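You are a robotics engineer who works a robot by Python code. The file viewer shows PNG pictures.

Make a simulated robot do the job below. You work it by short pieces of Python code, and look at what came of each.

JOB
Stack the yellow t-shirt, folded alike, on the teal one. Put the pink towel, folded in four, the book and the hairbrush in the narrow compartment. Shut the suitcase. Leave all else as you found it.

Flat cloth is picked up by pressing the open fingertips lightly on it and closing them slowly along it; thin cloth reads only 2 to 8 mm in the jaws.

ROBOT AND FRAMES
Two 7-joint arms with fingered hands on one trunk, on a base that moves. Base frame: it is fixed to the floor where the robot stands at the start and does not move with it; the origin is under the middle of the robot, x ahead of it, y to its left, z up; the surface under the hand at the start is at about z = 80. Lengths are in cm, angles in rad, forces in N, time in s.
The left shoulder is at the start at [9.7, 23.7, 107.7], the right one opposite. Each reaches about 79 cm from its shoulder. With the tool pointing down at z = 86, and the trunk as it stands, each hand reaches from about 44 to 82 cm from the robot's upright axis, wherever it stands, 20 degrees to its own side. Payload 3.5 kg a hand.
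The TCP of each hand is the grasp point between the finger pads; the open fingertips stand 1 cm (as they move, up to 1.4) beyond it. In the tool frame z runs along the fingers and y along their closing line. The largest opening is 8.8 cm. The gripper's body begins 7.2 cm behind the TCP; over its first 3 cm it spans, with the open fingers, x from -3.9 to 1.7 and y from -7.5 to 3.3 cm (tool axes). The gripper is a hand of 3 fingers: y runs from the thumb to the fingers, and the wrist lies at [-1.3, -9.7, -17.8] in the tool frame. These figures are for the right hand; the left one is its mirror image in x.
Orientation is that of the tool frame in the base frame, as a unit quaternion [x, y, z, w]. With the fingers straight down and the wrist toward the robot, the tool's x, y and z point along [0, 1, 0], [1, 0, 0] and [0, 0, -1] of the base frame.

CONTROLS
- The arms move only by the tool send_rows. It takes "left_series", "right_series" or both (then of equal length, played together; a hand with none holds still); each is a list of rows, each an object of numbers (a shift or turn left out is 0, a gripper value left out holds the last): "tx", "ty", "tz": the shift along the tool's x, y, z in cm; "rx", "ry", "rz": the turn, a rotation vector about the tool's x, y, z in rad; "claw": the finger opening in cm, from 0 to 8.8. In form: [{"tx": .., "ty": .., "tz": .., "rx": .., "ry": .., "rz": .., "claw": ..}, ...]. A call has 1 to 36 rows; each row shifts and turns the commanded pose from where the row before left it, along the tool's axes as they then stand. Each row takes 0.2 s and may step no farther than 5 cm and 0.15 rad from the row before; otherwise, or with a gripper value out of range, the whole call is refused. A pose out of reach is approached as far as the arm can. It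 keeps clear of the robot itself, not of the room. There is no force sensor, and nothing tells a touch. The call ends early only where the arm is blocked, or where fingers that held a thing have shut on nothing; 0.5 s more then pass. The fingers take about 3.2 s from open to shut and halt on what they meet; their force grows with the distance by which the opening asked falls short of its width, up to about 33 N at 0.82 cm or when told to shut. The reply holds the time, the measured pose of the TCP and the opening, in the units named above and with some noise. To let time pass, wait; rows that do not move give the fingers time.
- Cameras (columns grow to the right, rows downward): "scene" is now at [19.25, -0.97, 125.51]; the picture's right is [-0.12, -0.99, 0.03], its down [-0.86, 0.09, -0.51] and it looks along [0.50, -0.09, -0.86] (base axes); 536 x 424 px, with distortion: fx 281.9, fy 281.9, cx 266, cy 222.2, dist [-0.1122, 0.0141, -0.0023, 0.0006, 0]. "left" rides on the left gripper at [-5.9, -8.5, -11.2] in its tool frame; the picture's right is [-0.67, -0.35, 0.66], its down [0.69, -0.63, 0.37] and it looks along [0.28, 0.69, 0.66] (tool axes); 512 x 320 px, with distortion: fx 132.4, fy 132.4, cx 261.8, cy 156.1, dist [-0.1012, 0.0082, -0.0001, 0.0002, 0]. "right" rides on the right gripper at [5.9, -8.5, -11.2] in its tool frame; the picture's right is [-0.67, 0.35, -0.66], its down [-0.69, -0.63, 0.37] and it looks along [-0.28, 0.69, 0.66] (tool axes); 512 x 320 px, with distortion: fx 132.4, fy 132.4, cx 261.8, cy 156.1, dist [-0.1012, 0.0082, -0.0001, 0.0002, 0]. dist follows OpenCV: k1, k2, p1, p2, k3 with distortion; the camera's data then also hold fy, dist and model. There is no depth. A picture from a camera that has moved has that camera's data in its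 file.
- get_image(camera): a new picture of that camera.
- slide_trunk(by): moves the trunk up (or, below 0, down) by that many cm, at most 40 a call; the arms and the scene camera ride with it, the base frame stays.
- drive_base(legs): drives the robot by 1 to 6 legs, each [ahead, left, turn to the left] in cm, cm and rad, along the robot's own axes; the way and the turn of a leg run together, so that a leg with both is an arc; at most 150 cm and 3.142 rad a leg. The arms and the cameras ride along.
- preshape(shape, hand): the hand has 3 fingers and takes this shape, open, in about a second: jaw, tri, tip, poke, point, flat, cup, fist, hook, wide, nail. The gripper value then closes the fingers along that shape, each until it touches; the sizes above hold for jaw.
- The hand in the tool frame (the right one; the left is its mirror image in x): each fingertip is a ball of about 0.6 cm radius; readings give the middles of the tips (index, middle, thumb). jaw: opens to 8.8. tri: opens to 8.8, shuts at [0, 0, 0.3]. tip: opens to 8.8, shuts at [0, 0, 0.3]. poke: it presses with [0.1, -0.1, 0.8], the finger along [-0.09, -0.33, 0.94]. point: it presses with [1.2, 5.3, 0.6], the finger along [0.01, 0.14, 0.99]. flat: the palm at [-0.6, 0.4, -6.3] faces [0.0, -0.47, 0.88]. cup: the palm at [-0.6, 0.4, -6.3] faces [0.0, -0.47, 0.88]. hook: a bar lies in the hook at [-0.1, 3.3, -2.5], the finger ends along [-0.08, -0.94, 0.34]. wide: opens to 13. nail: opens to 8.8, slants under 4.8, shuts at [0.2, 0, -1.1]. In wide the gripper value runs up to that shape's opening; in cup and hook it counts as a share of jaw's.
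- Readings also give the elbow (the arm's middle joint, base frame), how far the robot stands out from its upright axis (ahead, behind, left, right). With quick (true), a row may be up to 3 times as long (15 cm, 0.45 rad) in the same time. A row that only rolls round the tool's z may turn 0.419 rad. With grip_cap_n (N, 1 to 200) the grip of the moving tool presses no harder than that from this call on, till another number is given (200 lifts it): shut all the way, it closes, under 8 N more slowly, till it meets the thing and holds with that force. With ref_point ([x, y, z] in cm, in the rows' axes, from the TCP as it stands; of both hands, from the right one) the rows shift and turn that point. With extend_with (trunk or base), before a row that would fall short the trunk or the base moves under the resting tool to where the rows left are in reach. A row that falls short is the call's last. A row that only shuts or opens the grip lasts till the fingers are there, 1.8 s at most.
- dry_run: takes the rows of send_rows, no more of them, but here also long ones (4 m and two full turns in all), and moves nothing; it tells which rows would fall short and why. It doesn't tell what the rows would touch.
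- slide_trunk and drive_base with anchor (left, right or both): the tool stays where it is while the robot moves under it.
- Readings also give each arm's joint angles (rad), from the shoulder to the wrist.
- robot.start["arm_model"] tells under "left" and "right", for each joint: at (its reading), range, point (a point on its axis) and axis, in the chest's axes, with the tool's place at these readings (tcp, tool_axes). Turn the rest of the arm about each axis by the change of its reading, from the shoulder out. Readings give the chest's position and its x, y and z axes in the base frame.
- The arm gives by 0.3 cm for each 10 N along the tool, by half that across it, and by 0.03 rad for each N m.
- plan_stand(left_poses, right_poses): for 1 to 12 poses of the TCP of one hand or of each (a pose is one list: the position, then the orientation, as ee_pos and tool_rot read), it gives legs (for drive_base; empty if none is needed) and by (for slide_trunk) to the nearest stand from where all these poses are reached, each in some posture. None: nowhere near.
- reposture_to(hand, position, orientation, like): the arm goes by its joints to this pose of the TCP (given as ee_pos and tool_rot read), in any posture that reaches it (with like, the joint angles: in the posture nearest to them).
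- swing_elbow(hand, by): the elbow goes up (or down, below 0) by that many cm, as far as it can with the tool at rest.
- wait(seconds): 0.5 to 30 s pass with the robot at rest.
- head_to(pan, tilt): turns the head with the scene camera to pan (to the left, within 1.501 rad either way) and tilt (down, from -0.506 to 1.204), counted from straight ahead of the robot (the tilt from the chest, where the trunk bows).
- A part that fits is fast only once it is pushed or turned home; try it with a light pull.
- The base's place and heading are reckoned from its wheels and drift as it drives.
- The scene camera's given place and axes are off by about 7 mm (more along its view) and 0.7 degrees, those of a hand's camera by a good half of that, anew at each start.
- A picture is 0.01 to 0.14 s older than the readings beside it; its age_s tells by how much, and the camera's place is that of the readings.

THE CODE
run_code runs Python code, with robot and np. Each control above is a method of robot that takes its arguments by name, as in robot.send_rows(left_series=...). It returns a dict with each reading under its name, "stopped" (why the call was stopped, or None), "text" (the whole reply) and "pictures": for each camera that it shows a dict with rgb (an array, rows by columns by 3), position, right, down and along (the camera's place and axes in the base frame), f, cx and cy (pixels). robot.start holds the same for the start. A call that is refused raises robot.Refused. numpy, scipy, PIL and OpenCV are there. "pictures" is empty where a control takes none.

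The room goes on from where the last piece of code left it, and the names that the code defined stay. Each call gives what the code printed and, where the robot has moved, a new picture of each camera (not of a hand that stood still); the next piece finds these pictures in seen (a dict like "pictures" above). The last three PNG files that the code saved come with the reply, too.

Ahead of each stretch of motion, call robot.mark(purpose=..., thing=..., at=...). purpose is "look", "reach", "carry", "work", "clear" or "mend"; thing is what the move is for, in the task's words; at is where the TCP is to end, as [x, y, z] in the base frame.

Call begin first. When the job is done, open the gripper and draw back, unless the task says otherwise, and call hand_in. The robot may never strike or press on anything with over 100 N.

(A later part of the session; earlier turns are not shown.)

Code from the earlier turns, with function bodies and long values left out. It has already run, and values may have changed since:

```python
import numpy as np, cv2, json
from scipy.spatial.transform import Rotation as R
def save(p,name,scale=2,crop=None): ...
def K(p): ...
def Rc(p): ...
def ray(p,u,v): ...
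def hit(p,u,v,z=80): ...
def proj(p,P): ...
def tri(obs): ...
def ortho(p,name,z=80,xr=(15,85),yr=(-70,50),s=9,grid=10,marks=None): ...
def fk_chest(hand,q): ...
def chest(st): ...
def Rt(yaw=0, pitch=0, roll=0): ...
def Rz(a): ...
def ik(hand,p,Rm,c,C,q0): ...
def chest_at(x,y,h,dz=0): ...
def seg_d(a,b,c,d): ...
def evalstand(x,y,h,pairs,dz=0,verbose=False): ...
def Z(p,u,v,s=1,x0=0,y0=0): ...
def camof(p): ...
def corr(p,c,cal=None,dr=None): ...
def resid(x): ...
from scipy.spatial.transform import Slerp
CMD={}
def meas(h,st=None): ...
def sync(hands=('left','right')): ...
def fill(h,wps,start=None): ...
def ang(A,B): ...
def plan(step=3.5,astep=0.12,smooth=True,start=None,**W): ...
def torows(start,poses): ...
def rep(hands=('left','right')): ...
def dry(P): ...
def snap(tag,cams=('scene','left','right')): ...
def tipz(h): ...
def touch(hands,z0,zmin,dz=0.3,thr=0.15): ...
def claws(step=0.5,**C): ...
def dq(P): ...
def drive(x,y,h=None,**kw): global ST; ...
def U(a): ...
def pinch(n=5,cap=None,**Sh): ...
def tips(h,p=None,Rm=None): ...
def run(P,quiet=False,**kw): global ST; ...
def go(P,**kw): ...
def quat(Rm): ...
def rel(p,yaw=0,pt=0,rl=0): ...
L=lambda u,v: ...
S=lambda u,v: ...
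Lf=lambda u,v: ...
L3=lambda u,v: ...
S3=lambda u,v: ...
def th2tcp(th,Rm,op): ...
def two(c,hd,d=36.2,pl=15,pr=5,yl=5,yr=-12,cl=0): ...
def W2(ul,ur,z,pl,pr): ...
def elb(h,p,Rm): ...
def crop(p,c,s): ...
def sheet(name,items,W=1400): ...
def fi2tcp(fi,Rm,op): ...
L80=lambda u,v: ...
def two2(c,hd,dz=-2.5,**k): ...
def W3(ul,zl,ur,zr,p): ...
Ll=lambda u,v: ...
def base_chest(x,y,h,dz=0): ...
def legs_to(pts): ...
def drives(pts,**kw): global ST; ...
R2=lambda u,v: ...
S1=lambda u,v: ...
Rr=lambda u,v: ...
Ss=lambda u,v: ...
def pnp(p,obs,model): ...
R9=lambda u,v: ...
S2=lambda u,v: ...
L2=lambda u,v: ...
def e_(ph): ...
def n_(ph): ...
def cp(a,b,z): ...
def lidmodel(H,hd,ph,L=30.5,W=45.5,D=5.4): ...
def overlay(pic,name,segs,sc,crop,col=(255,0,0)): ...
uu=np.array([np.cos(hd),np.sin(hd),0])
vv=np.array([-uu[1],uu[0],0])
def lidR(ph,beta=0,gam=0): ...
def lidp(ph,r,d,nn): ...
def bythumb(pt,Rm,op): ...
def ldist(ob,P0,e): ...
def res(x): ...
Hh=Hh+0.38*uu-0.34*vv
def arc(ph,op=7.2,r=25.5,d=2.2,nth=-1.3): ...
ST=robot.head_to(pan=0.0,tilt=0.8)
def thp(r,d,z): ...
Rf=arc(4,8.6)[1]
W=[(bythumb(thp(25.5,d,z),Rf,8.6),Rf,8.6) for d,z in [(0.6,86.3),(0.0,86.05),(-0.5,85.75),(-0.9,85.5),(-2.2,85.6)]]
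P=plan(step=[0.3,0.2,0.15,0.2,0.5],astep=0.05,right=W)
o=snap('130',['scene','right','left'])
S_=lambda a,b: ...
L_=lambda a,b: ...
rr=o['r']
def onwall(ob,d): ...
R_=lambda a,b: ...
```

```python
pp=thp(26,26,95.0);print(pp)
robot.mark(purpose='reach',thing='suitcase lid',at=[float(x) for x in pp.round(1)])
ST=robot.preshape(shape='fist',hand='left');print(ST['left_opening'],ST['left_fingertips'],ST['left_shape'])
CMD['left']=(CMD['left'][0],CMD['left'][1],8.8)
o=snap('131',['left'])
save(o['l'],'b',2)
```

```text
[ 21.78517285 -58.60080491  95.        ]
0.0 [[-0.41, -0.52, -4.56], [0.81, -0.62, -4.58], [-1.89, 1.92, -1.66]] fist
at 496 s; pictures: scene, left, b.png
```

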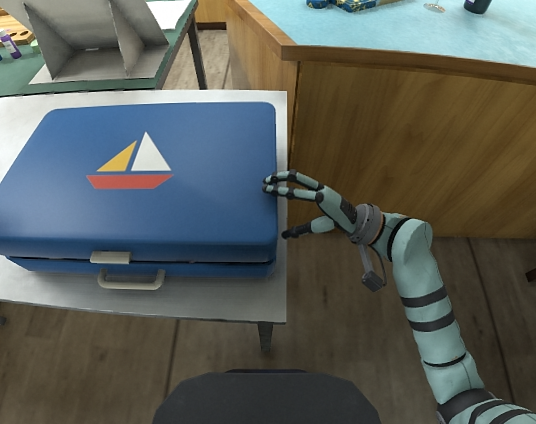

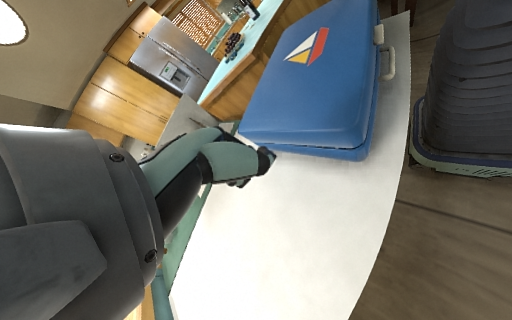

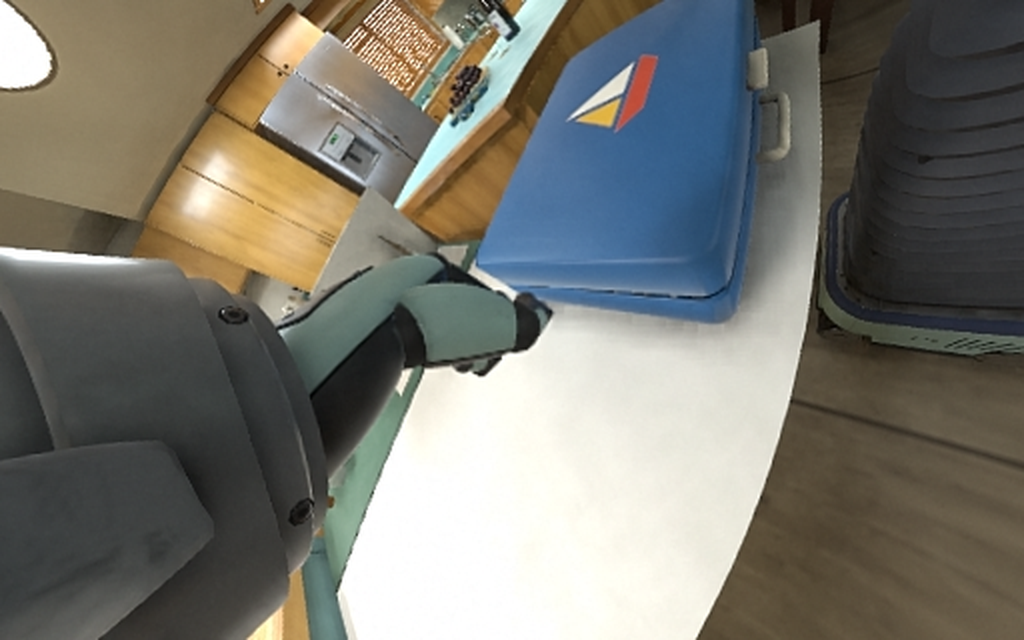

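```python
Rp=Rt(-95,0)
midL=Slerp([0,1],R.from_matrix([CMD['left'][1],Rp]))([0.6]).as_matrix()[0]
P=plan(step=[3.5,3.0,1.0],left=[(np.array([24.5,-46,98.3]),midL,8.8),(thp(25,27,95.5),Rp,8.8),(thp(25,27,93.0),Rp,8.8)])
ok=go(P)
robot.mark(purpose='work',thing='suitcase lid',at=[float(x) for x in thp(25,27,90.8).round(1)])
if ok:
    P=plan(step=0.45,left=[(thp(25,27,90.8),Rp,8.8)]);run(P)
print(ST['left_fingertips'])
o=snap('132',['scene','right','left'])
save(o['s'],'a',3,crop=(0,80,380,320))
save(o['r'],'b',5,crop=(120,110,370,320))
```

```text
left [ 23.   -57.62  92.95] dev [ 0.05  0.18 -0.05] ang 0.006 open 8.06 elbow [4.9, -28.1, 105.5]
left [ 22.97 -57.59  90.91] dev [0.02 0.21 0.11] ang 0.009 open 8.06 elbow [4.7, -28.1, 104.2]
[[-0.49, -0.42, -4.97], [0.78, -0.6, -4.83], [-1.71, 1.72, -1.81]]
at 501 s; pictures: scene, left, a.png, b.png
```

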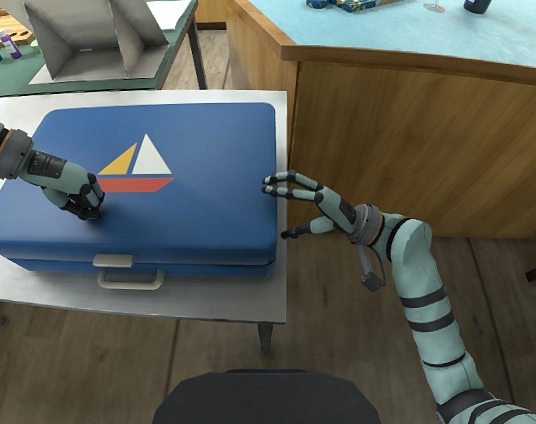

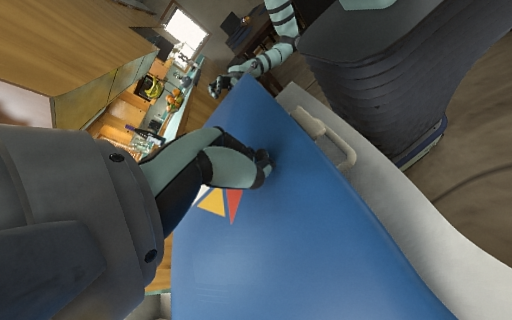

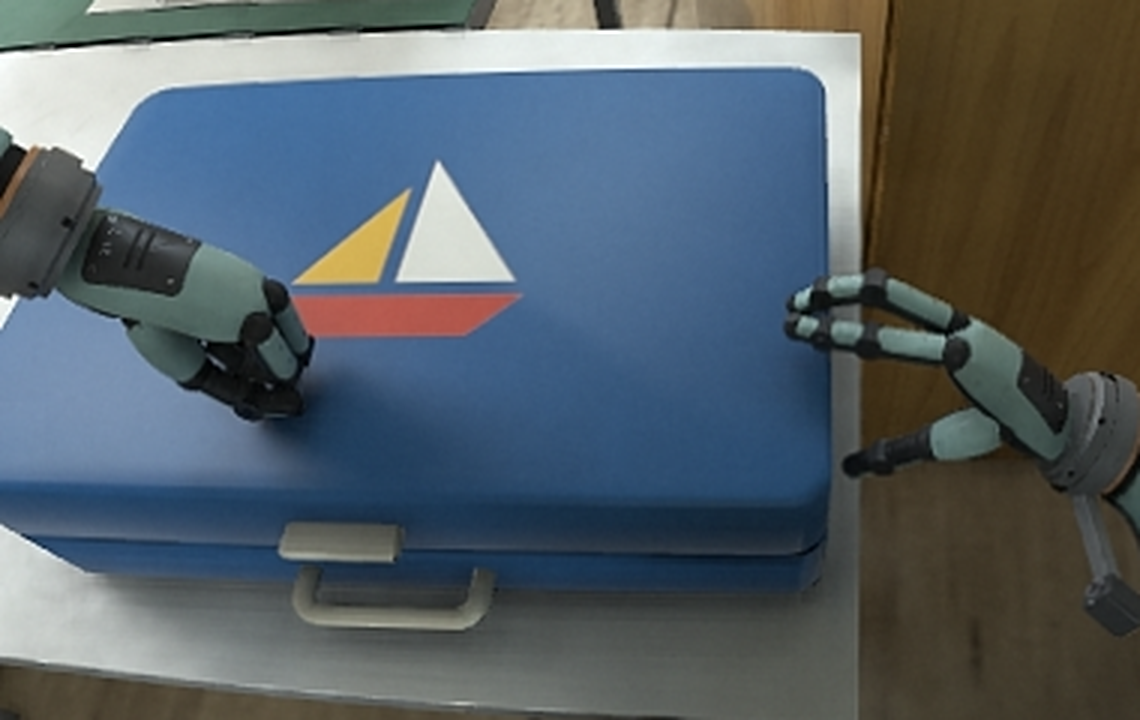

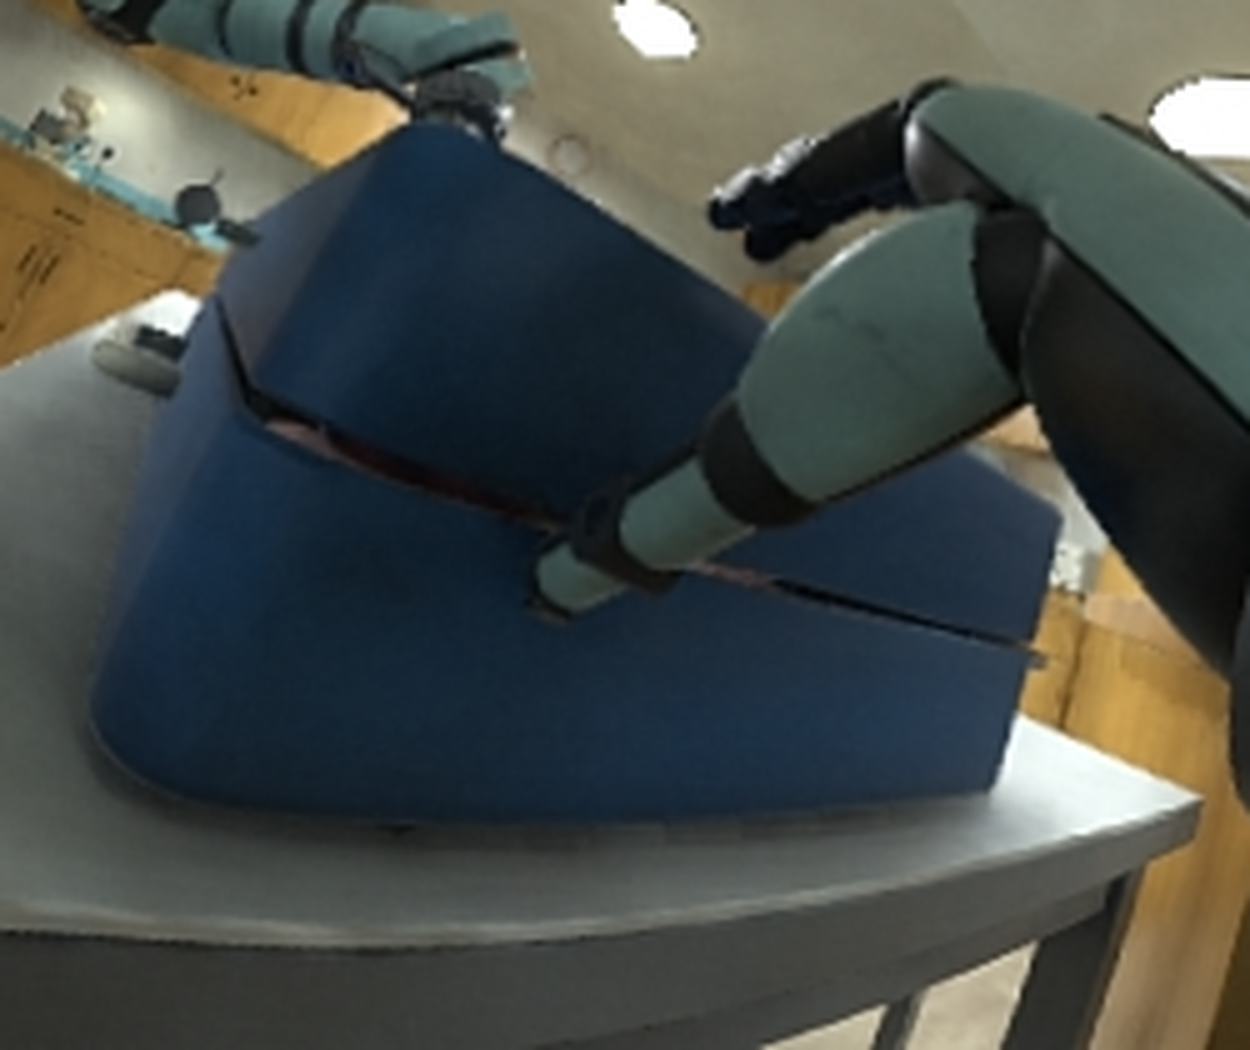

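```python
P=plan(step=0.3,left=[(thp(25,27,90.0),Rp,8.8)]);run(P)
print(ST['left_fingertips'])
o=snap('133',['scene','right','left'])
save(o['s'],'a',3,crop=(0,80,380,320))
save(o['r'],'b',5,crop=(120,110,370,320))
```

```text
left [ 22.94 -57.52  90.58] dev [-0.01  0.28  0.58] ang 0.015 open 8.06 elbow [4.6, -28.1, 103.9]
[[-0.49, -0.42, -4.97], [0.78, -0.6, -4.83], [-1.68, 1.73, -1.92]]
at 502 s; pictures: scene, left, a.png, b.png
```

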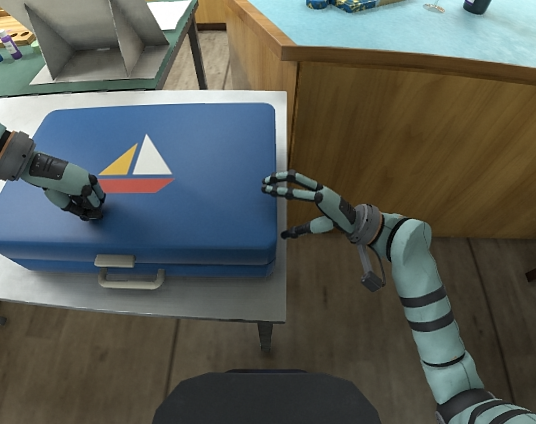

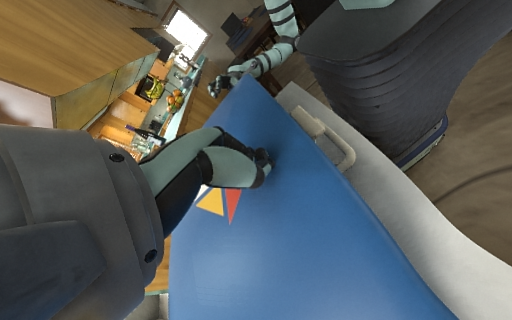

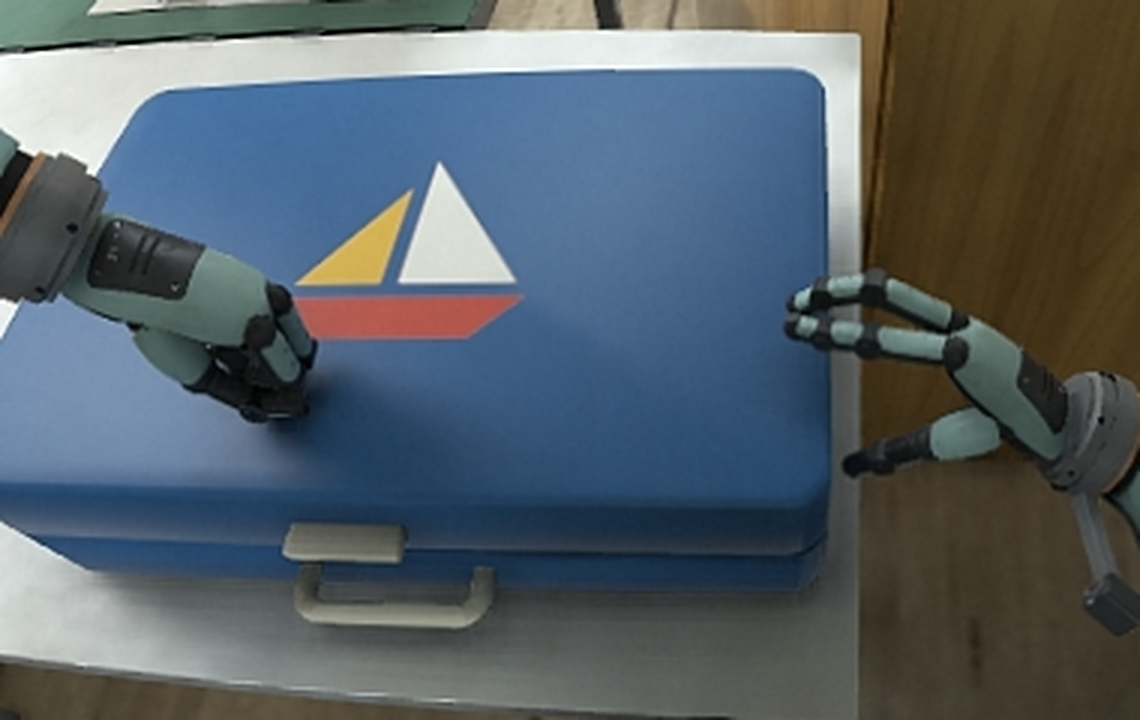

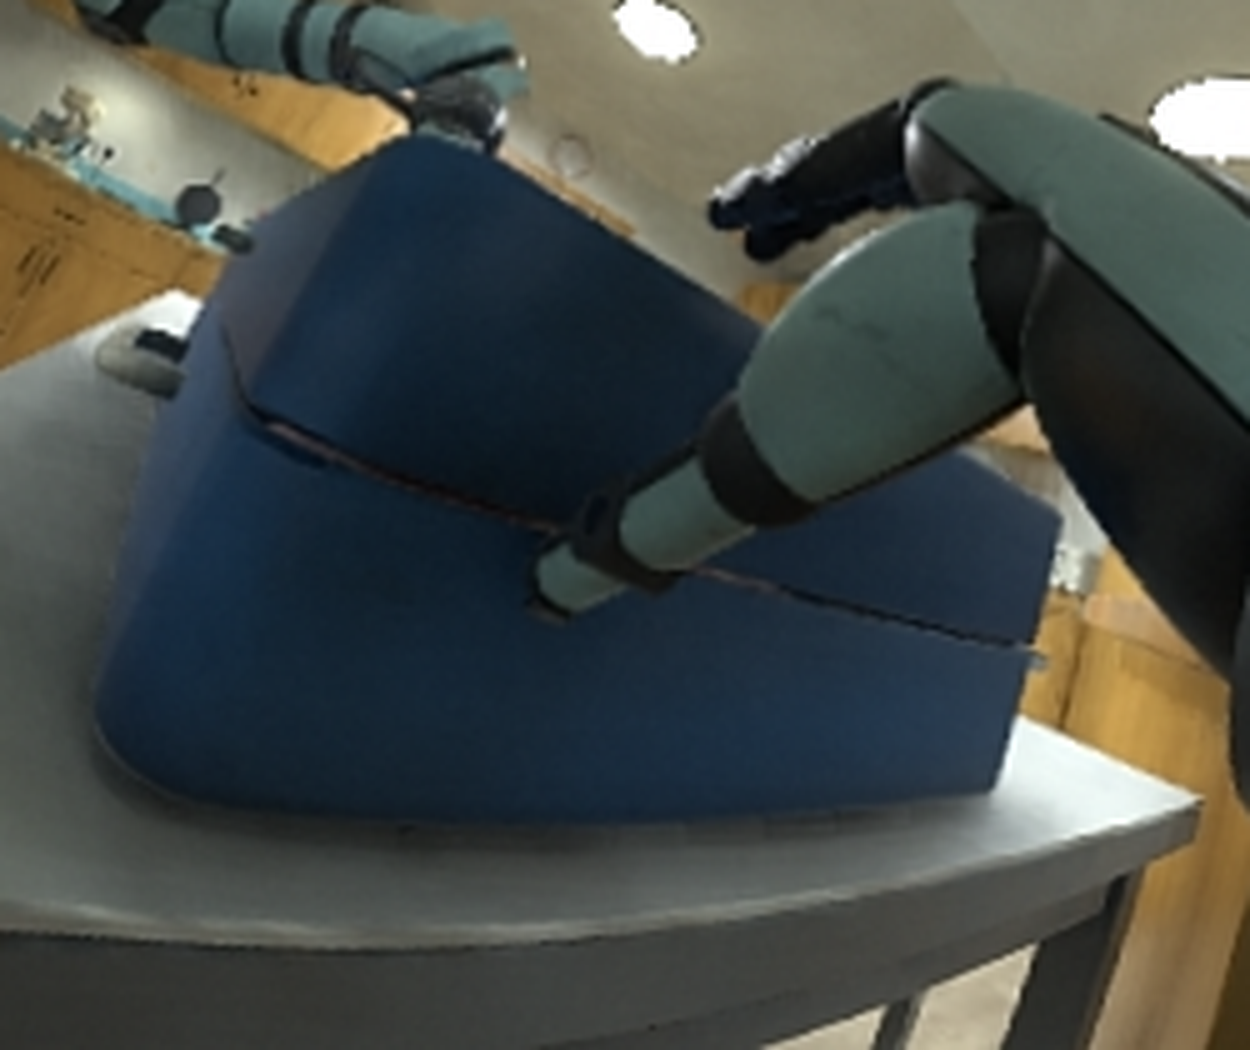

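```python
robot.mark(purpose='clear',thing='suitcase lid',at=[float(x) for x in thp(25,27,95).round(1)])
P=plan(step=[0.8,1.8],left=[(thp(25,27,91.8),Rp,8.8),(thp(25,27.5,95.0),Rp,8.8)]);run(P)
o=snap('134',['scene','right','left'])
save(o['s'],'a',3,crop=(0,80,380,320))
save(o['r'],'b',5,crop=(120,110,370,320))
```

```text
left [ 23.09 -57.22  94.88] dev [ 0.05  0.09 -0.12] ang 0.006 open 8.06 elbow [4.8, -28.0, 106.8]
at 504 s; pictures: scene, left, a.png, b.png
```

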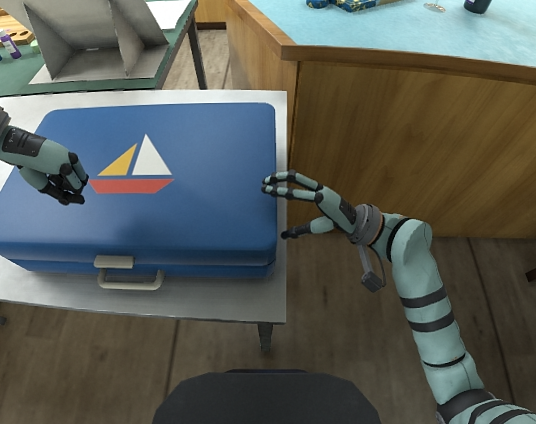

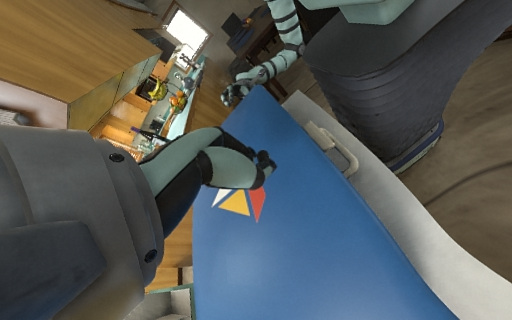

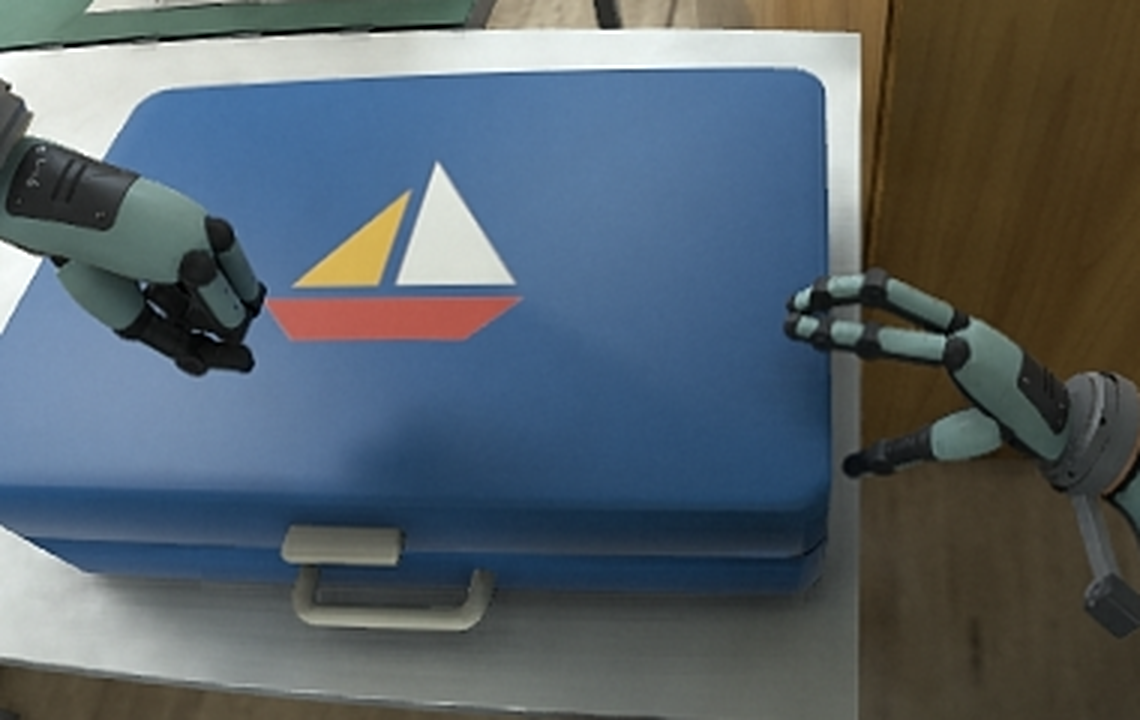

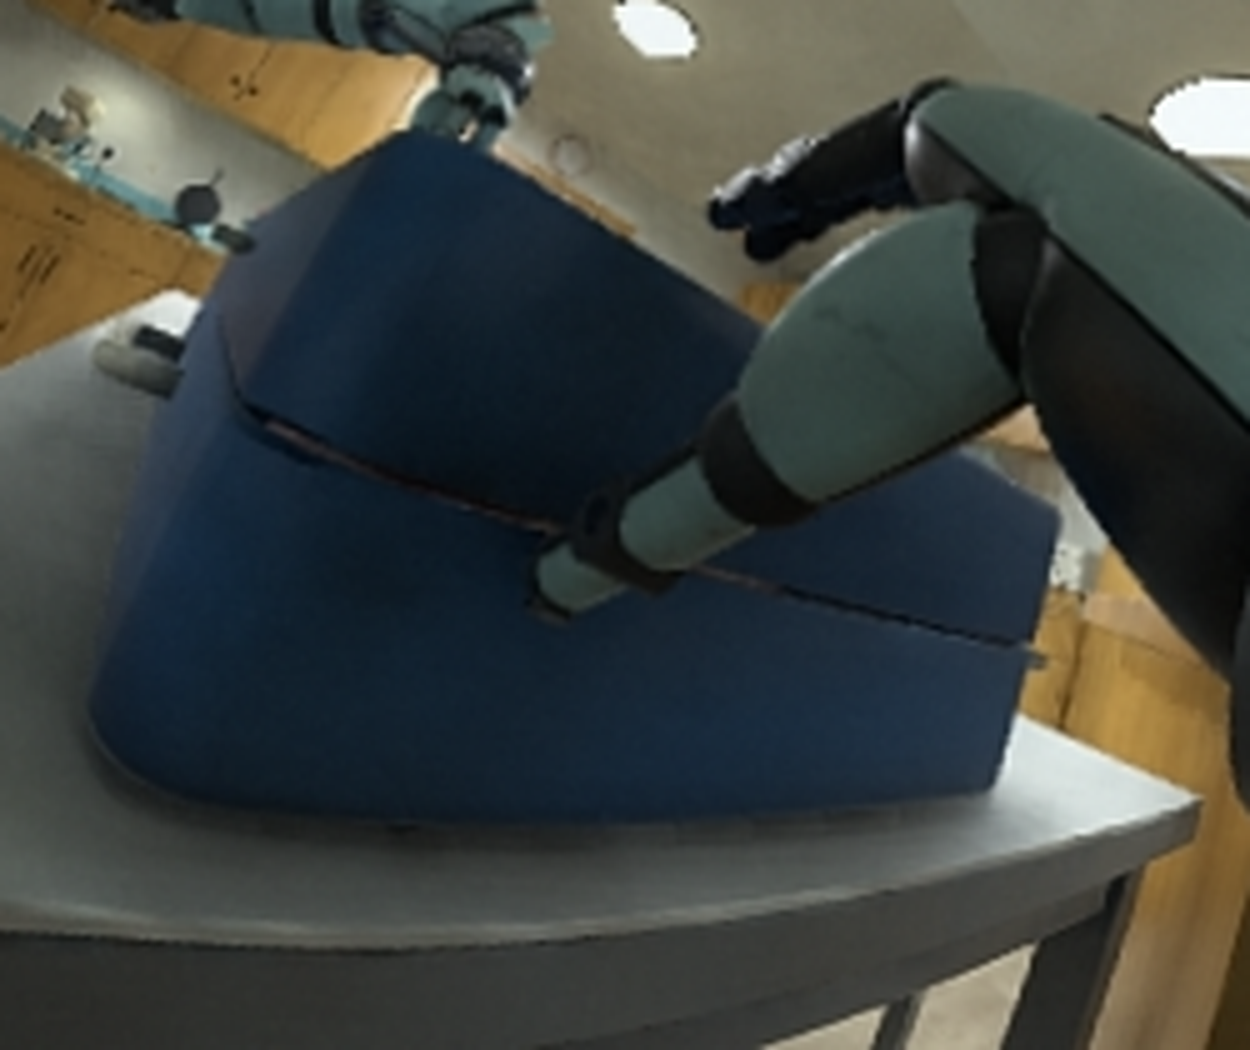

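```python
rr=o['r'];R_=lambda a,b:Z(rr,a,b,5,120,110)
print('lid rim',[tuple(map(float,onwall(R_(*q),-0.7))) for q in [(360,452),(450,488),(540,517),(760,577),(900,616),(1000,641)]])
print('base rim',[tuple(map(float,onwall(R_(*q),-0.7))) for q in [(360,470),(450,502),(540,529),(760,588),(900,623),(1000,646)]])
pr=CMD['right'][0]-13*vv-3*uu+np.array([0,0,9.]);Rr=lidR(30,12,40)
pl,Rl=rel([42,42,104],-60)
robot.mark(purpose='clear',thing='suitcase',at=[float(x) for x in pr.round(1)])
P=plan(step=[2.5,3.5],right=[(CMD['right'][0]-4*vv+np.array([0,0,1.5]),CMD['right'][1],8.8),(pr,Rr,8.8)],left=[(CMD['left'][0]+np.array([0,2,4.]),Rp,8.8),(pl,Rl,8.8)])
ok=go(P)
if ok:
    ST=robot.preshape(shape='jaw',hand='left');print(ST['left_opening'],ST['right_opening'])
o=snap('135',['scene','right','left'])
save(o['s'],'a',2)
save(o['r'],'b',2)
save(o['l'],'c',2)
```

```text
lid rim [(29.4, 85.72), (27.6, 85.63), (25.7, 85.62), (19.1, 85.7), (12.4, 85.62), (4.9, 85.56)]
base rim [(29.2, 85.45), (27.5, 85.4), (25.6, 85.41), (19.0, 85.44), (12.2, 85.42), (4.8, 85.38)]
right [ 13.55 -97.5   99.06] dev [-0.02  0.11  0.  ] ang 0.005 open 8.26 elbow [-14.3, -127.6, 91.7]
left [ 26.59 -42.53 103.91] dev [ 0.12  0.09 -0.09] ang 0.007 open 8.06 elbow [-1.5, -25.7, 110.9]
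7.75 8.26
at 507 s; pictures: scene, right, left, a.png, b.png, c.png
```

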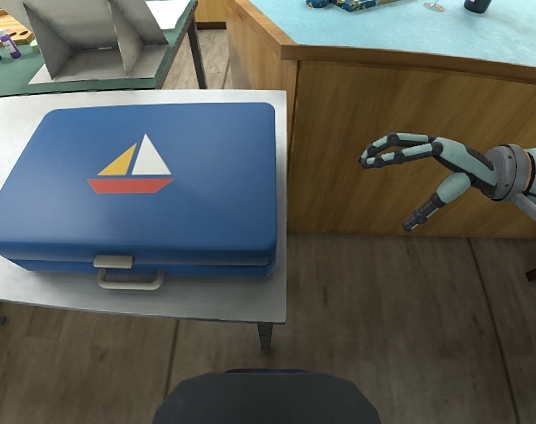

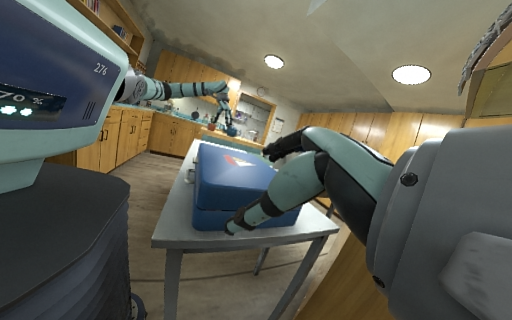

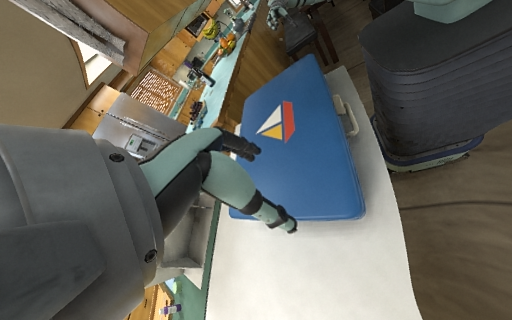

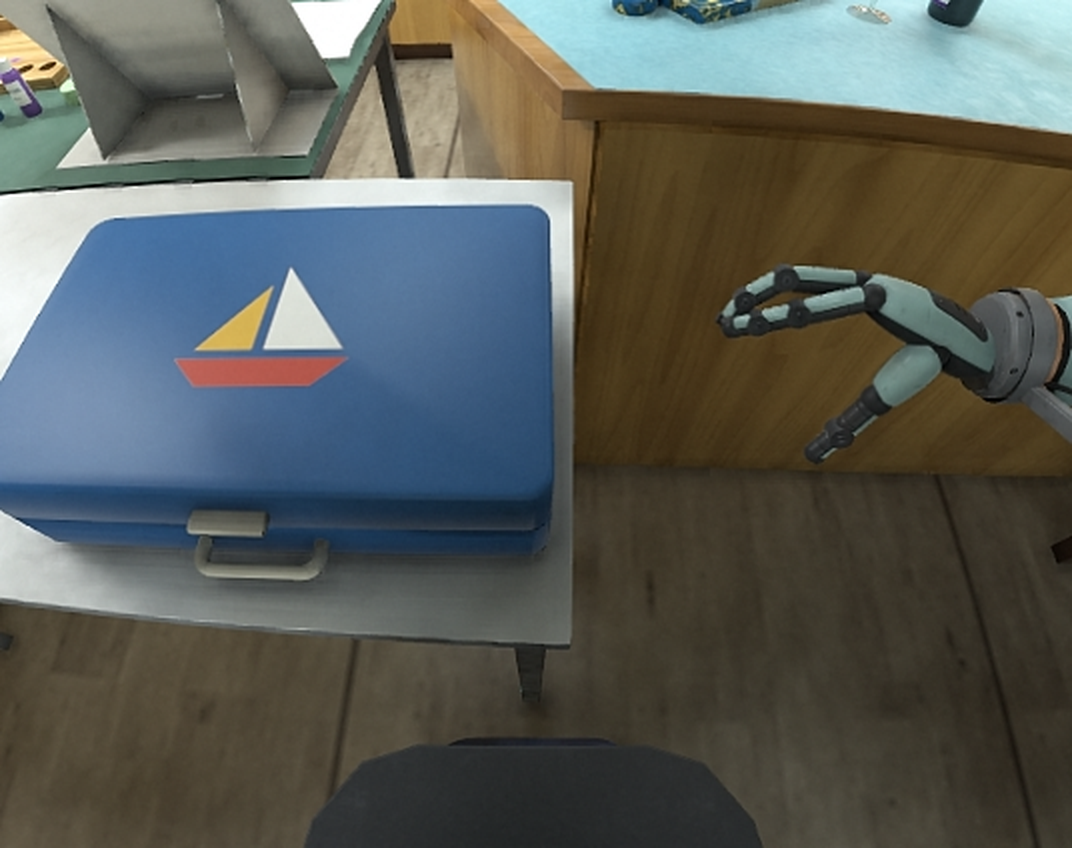

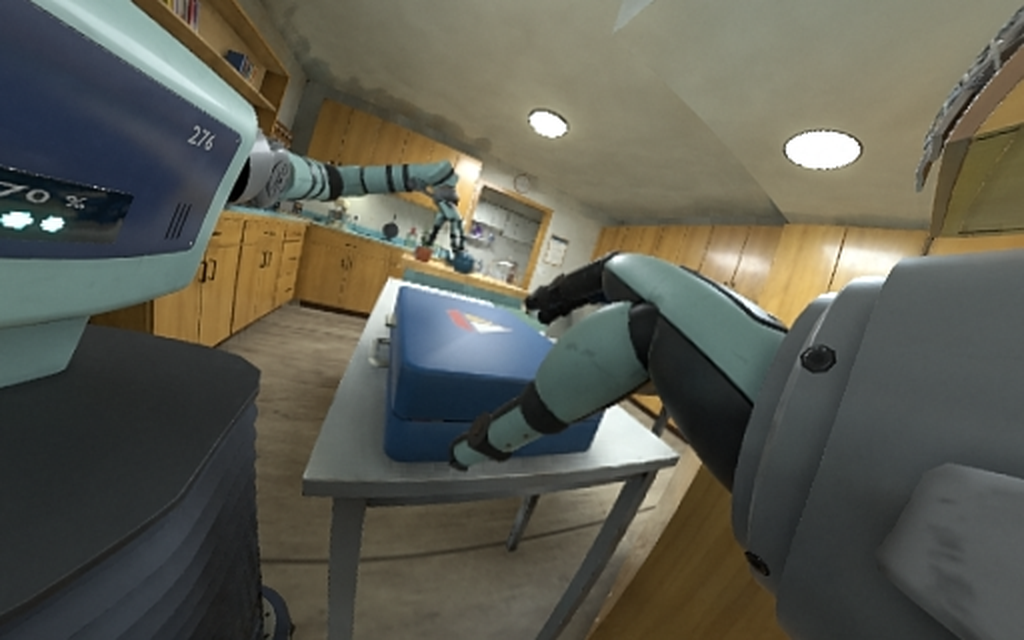

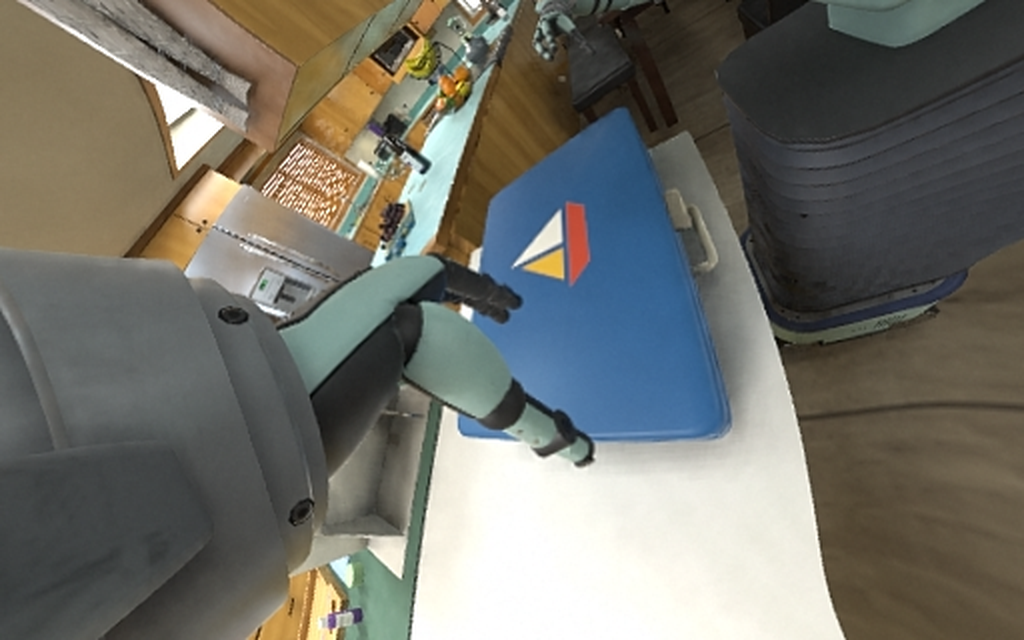

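Request:
hand_in()

```text
Handed in.
```

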